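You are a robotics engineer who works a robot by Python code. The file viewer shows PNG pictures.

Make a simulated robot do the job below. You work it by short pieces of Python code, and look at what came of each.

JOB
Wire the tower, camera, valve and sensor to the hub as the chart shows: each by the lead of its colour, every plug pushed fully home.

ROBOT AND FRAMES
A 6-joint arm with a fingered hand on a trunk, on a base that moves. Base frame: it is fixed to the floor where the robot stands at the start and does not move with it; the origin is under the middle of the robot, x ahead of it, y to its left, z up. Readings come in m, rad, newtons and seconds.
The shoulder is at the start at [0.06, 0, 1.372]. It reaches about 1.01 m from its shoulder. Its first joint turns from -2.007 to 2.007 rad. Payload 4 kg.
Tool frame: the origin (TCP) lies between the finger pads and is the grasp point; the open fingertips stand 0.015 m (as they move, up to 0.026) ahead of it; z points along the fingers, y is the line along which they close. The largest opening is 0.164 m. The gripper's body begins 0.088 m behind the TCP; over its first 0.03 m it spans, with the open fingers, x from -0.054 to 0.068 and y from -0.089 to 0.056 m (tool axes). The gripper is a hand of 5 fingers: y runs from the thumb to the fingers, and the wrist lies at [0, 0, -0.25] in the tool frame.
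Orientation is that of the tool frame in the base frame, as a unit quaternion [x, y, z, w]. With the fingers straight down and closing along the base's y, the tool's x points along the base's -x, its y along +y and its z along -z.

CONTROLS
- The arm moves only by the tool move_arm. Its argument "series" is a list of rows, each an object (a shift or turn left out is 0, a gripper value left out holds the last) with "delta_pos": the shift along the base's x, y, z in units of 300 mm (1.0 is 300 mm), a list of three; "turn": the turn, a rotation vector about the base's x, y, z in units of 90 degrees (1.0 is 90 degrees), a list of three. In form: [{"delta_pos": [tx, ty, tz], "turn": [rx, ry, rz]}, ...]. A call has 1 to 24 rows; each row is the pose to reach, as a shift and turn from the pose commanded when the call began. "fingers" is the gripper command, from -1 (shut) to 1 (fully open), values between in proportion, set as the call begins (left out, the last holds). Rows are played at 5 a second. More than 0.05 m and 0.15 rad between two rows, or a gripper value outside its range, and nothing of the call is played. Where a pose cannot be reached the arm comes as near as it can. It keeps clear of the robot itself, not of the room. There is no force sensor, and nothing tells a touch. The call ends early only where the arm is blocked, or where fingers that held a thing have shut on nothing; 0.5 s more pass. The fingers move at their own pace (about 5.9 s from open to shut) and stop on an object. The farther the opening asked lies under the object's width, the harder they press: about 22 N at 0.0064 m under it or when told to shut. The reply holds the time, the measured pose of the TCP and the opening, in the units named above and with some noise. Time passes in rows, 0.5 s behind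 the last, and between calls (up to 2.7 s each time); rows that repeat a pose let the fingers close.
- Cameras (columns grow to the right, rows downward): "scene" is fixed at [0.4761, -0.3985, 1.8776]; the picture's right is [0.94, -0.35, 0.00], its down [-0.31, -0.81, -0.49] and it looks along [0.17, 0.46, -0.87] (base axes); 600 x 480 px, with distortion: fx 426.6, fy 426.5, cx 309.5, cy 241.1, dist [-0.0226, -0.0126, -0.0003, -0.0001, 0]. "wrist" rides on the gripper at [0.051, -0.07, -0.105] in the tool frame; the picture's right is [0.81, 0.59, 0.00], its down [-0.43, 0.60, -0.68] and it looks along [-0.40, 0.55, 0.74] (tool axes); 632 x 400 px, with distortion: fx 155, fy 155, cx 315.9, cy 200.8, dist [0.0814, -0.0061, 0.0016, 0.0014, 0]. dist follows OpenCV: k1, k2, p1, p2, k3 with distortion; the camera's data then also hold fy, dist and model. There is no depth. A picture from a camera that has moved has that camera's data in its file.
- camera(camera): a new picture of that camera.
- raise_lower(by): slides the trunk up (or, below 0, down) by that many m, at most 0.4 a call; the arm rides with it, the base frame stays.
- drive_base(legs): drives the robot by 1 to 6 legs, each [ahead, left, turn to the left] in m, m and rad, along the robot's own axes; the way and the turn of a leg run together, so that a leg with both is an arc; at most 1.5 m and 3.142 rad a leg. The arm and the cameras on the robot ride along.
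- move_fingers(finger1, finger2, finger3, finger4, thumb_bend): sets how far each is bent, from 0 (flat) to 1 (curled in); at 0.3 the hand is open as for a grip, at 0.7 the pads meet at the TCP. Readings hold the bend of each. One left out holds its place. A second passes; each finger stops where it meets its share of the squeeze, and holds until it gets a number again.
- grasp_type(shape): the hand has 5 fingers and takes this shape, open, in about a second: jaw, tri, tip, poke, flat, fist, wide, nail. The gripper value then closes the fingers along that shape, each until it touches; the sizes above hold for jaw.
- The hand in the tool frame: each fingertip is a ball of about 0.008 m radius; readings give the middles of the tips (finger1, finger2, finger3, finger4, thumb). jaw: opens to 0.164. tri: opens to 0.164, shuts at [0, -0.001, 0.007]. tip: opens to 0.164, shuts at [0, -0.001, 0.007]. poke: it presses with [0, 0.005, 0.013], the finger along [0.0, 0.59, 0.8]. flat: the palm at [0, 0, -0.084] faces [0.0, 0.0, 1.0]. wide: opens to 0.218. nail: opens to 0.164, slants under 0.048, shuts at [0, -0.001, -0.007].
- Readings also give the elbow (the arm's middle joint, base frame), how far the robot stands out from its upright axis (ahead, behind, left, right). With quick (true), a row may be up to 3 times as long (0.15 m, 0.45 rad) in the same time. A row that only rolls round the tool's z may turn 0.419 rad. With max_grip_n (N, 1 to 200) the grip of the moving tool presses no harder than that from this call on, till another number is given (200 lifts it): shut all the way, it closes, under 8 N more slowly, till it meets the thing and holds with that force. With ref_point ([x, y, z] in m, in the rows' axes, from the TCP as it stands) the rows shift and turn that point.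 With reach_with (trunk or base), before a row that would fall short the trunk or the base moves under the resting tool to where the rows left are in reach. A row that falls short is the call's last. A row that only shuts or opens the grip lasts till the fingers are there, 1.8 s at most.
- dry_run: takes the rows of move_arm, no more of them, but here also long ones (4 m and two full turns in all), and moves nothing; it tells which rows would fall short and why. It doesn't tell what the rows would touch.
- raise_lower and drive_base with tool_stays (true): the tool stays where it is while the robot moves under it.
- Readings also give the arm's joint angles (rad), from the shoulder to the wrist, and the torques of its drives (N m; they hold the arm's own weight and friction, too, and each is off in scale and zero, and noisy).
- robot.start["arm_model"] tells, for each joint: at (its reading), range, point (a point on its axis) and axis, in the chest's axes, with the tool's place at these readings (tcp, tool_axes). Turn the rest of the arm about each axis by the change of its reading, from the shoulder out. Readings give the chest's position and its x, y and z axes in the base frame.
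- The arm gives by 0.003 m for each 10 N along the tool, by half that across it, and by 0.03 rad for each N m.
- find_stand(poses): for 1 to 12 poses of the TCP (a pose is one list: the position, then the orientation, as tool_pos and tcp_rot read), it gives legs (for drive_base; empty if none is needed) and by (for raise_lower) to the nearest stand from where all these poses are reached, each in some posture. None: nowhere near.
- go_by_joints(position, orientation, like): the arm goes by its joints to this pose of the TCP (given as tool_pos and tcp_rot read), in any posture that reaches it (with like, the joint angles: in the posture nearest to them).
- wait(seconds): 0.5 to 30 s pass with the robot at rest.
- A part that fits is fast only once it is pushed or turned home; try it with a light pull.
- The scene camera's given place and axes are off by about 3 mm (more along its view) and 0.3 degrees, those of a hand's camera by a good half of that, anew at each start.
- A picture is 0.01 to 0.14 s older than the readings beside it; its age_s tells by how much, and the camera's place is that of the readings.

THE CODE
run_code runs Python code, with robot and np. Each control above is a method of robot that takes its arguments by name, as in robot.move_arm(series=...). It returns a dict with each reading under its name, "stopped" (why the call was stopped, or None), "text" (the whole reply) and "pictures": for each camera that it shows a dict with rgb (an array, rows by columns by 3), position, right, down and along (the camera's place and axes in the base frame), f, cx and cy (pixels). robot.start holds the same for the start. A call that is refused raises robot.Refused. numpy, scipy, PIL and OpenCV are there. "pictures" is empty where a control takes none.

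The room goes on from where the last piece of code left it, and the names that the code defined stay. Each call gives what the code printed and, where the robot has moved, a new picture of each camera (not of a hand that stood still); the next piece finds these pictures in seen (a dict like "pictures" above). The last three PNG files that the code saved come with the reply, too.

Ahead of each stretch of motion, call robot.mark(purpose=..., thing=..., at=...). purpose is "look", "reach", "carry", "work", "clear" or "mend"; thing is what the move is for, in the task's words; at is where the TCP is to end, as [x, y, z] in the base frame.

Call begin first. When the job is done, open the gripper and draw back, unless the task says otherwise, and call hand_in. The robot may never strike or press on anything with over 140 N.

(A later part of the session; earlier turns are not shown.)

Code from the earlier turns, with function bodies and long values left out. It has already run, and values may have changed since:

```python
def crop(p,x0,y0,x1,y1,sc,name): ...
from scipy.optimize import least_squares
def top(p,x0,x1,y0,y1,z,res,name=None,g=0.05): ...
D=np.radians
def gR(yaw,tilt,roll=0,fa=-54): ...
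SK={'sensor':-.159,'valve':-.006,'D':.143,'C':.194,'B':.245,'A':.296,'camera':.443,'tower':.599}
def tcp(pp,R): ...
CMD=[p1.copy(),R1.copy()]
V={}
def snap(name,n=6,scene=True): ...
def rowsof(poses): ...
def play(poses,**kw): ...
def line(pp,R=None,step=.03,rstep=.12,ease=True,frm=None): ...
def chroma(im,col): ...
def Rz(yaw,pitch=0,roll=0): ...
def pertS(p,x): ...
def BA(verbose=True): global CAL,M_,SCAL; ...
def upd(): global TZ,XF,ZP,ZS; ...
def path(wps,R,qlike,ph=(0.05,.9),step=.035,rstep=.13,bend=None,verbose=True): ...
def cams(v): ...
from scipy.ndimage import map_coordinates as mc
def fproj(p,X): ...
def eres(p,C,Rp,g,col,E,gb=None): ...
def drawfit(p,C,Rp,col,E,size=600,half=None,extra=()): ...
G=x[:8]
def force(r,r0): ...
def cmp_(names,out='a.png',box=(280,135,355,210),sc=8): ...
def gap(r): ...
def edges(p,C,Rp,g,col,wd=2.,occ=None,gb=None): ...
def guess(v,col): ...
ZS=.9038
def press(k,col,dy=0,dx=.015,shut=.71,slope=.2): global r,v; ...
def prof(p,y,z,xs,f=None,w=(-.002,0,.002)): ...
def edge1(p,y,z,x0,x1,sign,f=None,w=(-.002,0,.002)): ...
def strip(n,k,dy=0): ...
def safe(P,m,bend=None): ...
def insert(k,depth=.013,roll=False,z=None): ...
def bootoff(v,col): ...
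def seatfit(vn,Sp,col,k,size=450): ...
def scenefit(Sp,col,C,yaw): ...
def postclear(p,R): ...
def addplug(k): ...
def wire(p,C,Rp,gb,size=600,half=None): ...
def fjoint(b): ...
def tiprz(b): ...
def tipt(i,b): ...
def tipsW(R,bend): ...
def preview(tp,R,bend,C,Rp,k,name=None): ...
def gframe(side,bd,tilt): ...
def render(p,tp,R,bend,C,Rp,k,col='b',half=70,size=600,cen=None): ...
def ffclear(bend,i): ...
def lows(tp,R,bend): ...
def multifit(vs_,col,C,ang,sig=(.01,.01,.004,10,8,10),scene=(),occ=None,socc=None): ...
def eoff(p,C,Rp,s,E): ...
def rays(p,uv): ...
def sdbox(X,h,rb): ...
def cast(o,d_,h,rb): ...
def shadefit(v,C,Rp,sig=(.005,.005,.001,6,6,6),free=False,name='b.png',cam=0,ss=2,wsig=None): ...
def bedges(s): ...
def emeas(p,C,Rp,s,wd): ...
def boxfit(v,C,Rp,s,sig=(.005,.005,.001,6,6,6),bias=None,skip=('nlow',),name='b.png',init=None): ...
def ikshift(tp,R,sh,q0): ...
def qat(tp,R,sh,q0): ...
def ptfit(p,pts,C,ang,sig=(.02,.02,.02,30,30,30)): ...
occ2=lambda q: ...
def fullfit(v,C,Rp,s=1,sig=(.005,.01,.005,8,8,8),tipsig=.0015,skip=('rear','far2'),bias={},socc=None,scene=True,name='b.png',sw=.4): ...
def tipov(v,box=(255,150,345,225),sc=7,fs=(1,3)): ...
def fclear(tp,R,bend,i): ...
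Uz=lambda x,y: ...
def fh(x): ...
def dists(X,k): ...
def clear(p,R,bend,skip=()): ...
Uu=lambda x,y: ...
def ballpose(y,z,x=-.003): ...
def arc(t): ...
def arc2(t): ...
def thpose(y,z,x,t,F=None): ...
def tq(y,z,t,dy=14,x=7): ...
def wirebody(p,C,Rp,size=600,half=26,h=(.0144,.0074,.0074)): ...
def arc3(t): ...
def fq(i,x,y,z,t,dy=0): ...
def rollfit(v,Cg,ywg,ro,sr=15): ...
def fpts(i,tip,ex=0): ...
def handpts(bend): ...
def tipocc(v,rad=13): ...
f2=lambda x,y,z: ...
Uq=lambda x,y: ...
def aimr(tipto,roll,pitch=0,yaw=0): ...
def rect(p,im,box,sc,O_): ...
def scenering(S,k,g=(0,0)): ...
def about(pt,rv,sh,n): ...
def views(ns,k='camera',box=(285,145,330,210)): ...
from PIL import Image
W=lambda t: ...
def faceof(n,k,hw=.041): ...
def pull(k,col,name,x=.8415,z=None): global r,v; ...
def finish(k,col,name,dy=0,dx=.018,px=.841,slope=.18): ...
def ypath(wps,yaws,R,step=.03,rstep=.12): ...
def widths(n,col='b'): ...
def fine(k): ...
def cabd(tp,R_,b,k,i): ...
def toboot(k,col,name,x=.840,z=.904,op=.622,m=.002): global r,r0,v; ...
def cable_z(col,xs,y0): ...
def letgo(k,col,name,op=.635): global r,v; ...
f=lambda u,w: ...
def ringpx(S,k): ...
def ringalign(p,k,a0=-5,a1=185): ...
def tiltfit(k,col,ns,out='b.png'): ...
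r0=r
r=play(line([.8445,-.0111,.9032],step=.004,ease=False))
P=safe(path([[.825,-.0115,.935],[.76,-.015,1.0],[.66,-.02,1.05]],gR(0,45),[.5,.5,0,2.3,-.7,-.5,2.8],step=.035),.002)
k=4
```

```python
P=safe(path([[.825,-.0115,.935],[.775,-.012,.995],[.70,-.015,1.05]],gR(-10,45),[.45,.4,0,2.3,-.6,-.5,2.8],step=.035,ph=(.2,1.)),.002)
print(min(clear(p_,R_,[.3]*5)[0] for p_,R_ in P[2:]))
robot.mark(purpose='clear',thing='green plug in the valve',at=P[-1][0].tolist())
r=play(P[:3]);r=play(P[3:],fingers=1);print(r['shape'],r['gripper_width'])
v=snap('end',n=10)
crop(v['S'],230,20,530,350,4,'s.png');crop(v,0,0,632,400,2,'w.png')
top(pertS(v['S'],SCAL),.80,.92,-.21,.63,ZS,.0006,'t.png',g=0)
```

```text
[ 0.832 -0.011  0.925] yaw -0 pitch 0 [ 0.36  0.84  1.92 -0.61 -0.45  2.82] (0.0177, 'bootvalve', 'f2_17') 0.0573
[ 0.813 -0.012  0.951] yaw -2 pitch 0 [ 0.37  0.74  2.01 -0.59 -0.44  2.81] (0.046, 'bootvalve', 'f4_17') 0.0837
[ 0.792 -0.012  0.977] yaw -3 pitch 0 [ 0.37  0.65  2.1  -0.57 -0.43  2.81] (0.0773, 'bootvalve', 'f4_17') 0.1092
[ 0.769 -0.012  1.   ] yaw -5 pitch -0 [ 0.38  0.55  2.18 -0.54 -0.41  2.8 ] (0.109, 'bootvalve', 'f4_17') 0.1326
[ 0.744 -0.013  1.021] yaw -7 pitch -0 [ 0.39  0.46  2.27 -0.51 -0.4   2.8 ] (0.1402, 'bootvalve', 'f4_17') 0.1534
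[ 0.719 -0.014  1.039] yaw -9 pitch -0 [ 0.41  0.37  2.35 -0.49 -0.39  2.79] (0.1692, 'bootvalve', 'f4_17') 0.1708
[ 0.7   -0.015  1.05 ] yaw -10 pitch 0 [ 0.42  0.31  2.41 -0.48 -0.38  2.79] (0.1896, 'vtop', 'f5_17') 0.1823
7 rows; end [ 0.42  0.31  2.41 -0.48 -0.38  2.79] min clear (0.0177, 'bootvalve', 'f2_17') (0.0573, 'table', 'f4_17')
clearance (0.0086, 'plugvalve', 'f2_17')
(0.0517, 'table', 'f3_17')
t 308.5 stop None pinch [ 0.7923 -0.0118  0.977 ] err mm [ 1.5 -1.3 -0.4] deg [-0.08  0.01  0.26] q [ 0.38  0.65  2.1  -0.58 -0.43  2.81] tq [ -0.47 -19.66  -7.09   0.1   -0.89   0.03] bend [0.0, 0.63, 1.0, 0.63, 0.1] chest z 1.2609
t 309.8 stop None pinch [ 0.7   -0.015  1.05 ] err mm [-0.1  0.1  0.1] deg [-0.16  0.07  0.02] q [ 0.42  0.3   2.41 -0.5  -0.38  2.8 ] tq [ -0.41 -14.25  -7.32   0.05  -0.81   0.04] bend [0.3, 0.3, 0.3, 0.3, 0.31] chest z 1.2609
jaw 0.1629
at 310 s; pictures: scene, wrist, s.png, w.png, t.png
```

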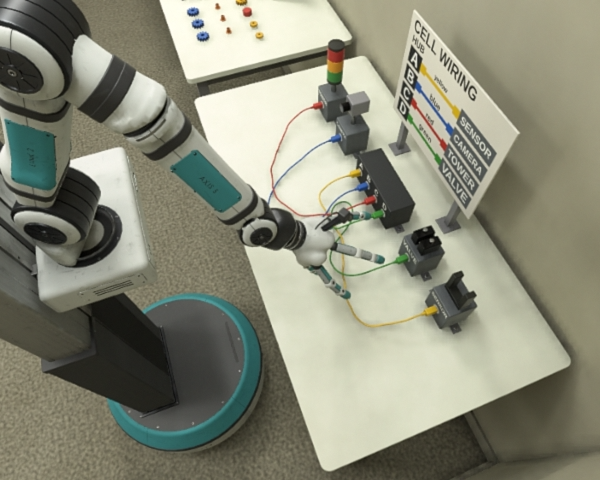

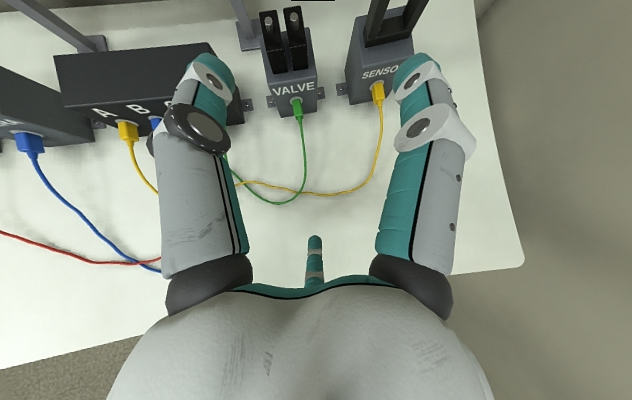

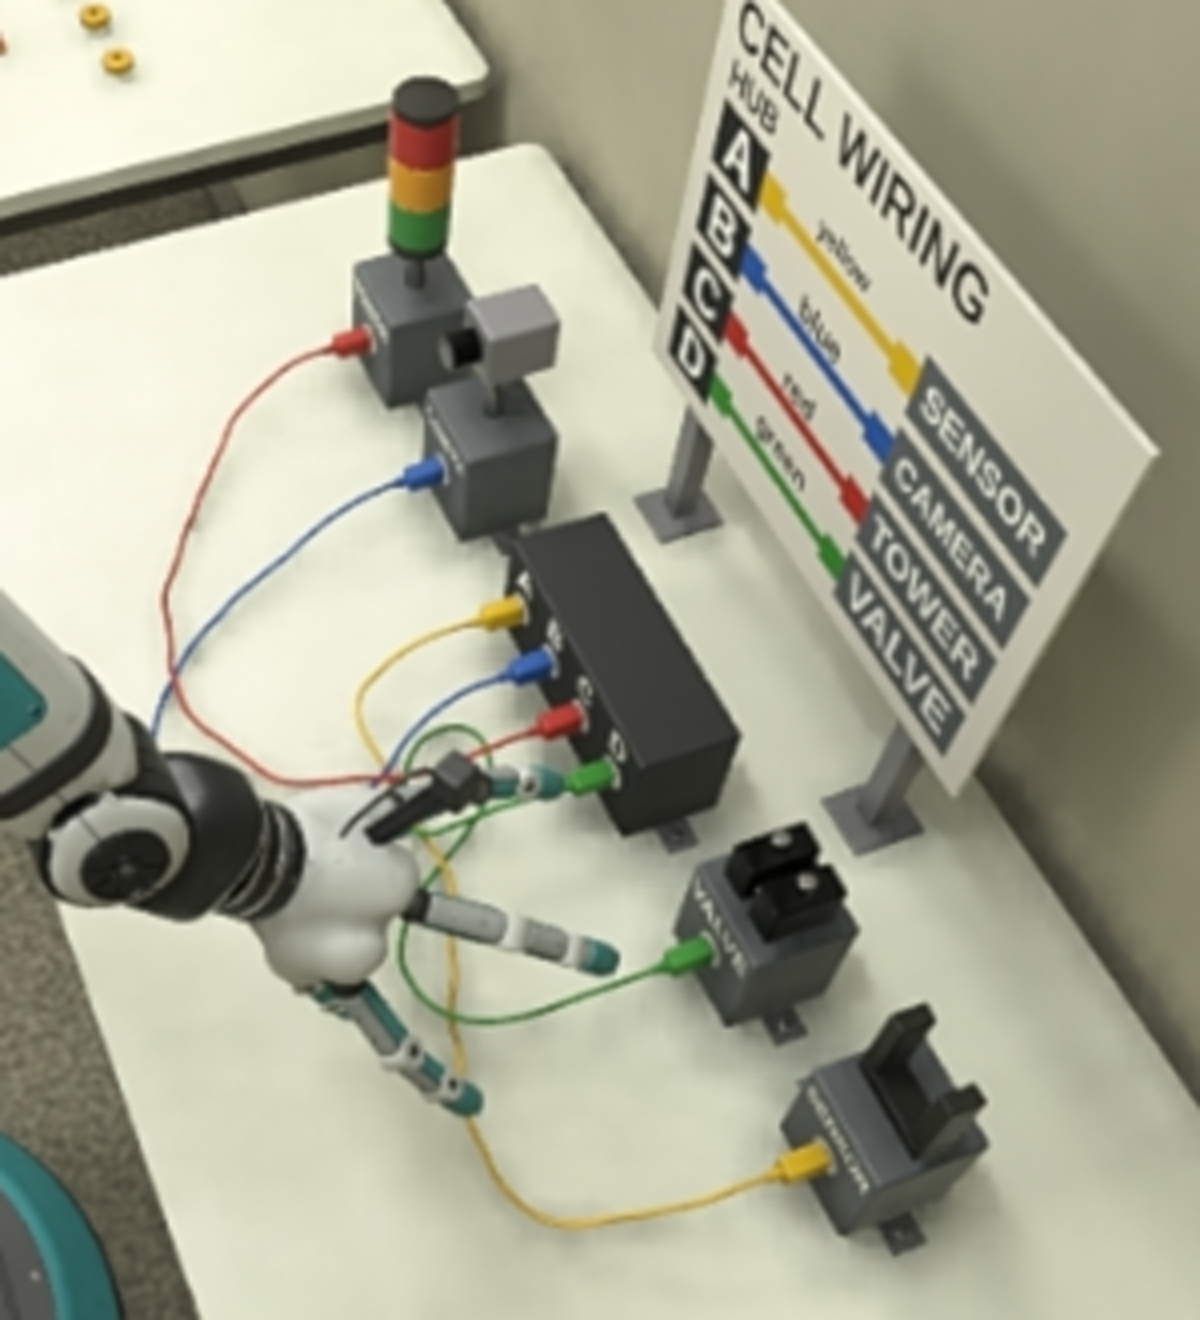

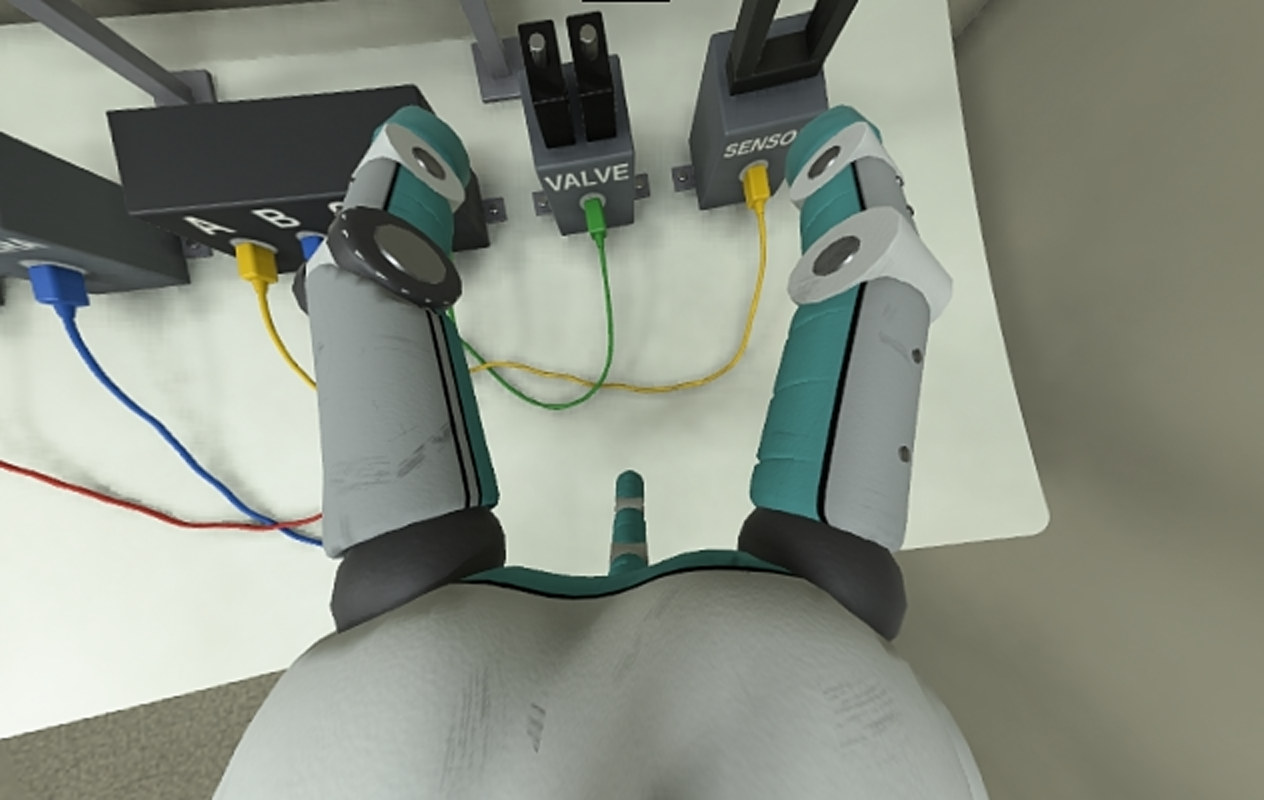

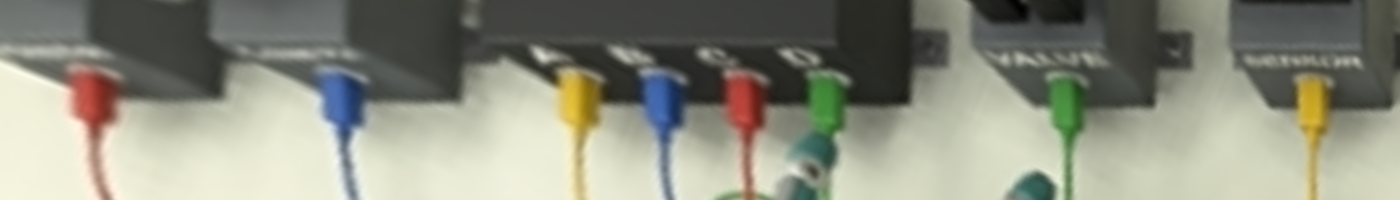

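```python
def cen(n,k,col):
    p=pertS(V[n]['S'],SCAL);xs=np.arange(.835,.895,.0004);ys=np.arange(-.02,.02,.0004)+SK[k];X,Y=np.meshgrid(xs,ys)
    c=mc(chroma(p['rgb'],col),fproj(p,np.c_[X.ravel(),Y.ravel(),ZS+0*X.ravel()]).T[::-1],order=1);w=np.clip((c/np.percentile(c,97)-.35)/.3,0,1);return np.array([w@X.ravel(),w@Y.ravel()])/w.sum()
for k,col,n in[('tower','r','bN_hover'),('camera','b','rF_hover'),('A','y','rF_hover'),('B','b','rN_hover'),('C','r','valve_back'),('D','g','valve_back'),('valve','g','C_done'),('sensor','y','rF_hover')]:
    print(k,np.round(cen('end',k,col),4),'shift mm',np.round((cen('end',k,col)-cen(n,k,col))*1e3,1))
print(clear(*CMD,[.3]*5)[:3])
```

```text
tower [0.8599 0.5755] shift mm [ 0.1 -0.5]
camera [0.8595 0.4262] shift mm [0.1 0. ]
A [0.8577 0.2841] shift mm [-0.   0.2]
B [0.8583 0.2339] shift mm [-0.2 -0.1]
C [0.8569 0.1842] shift mm [-0.2 -0.2]
D [0.857 0.135] shift mm [0.5 0.2]
valve [ 0.855 -0.009] shift mm [0.3 0.2]
sensor [ 0.8549 -0.157 ] shift mm [ 0.1 -0. ]
[(0.1248, 'table', 'f3_17'), (0.1756, 'vtop', 'f5_17'), (0.1912, 'valve', 'f5_17')]
at 310 s; pictures: none, as the robot has not moved
```

Request:
hand_in()

```text
Handed in.
```

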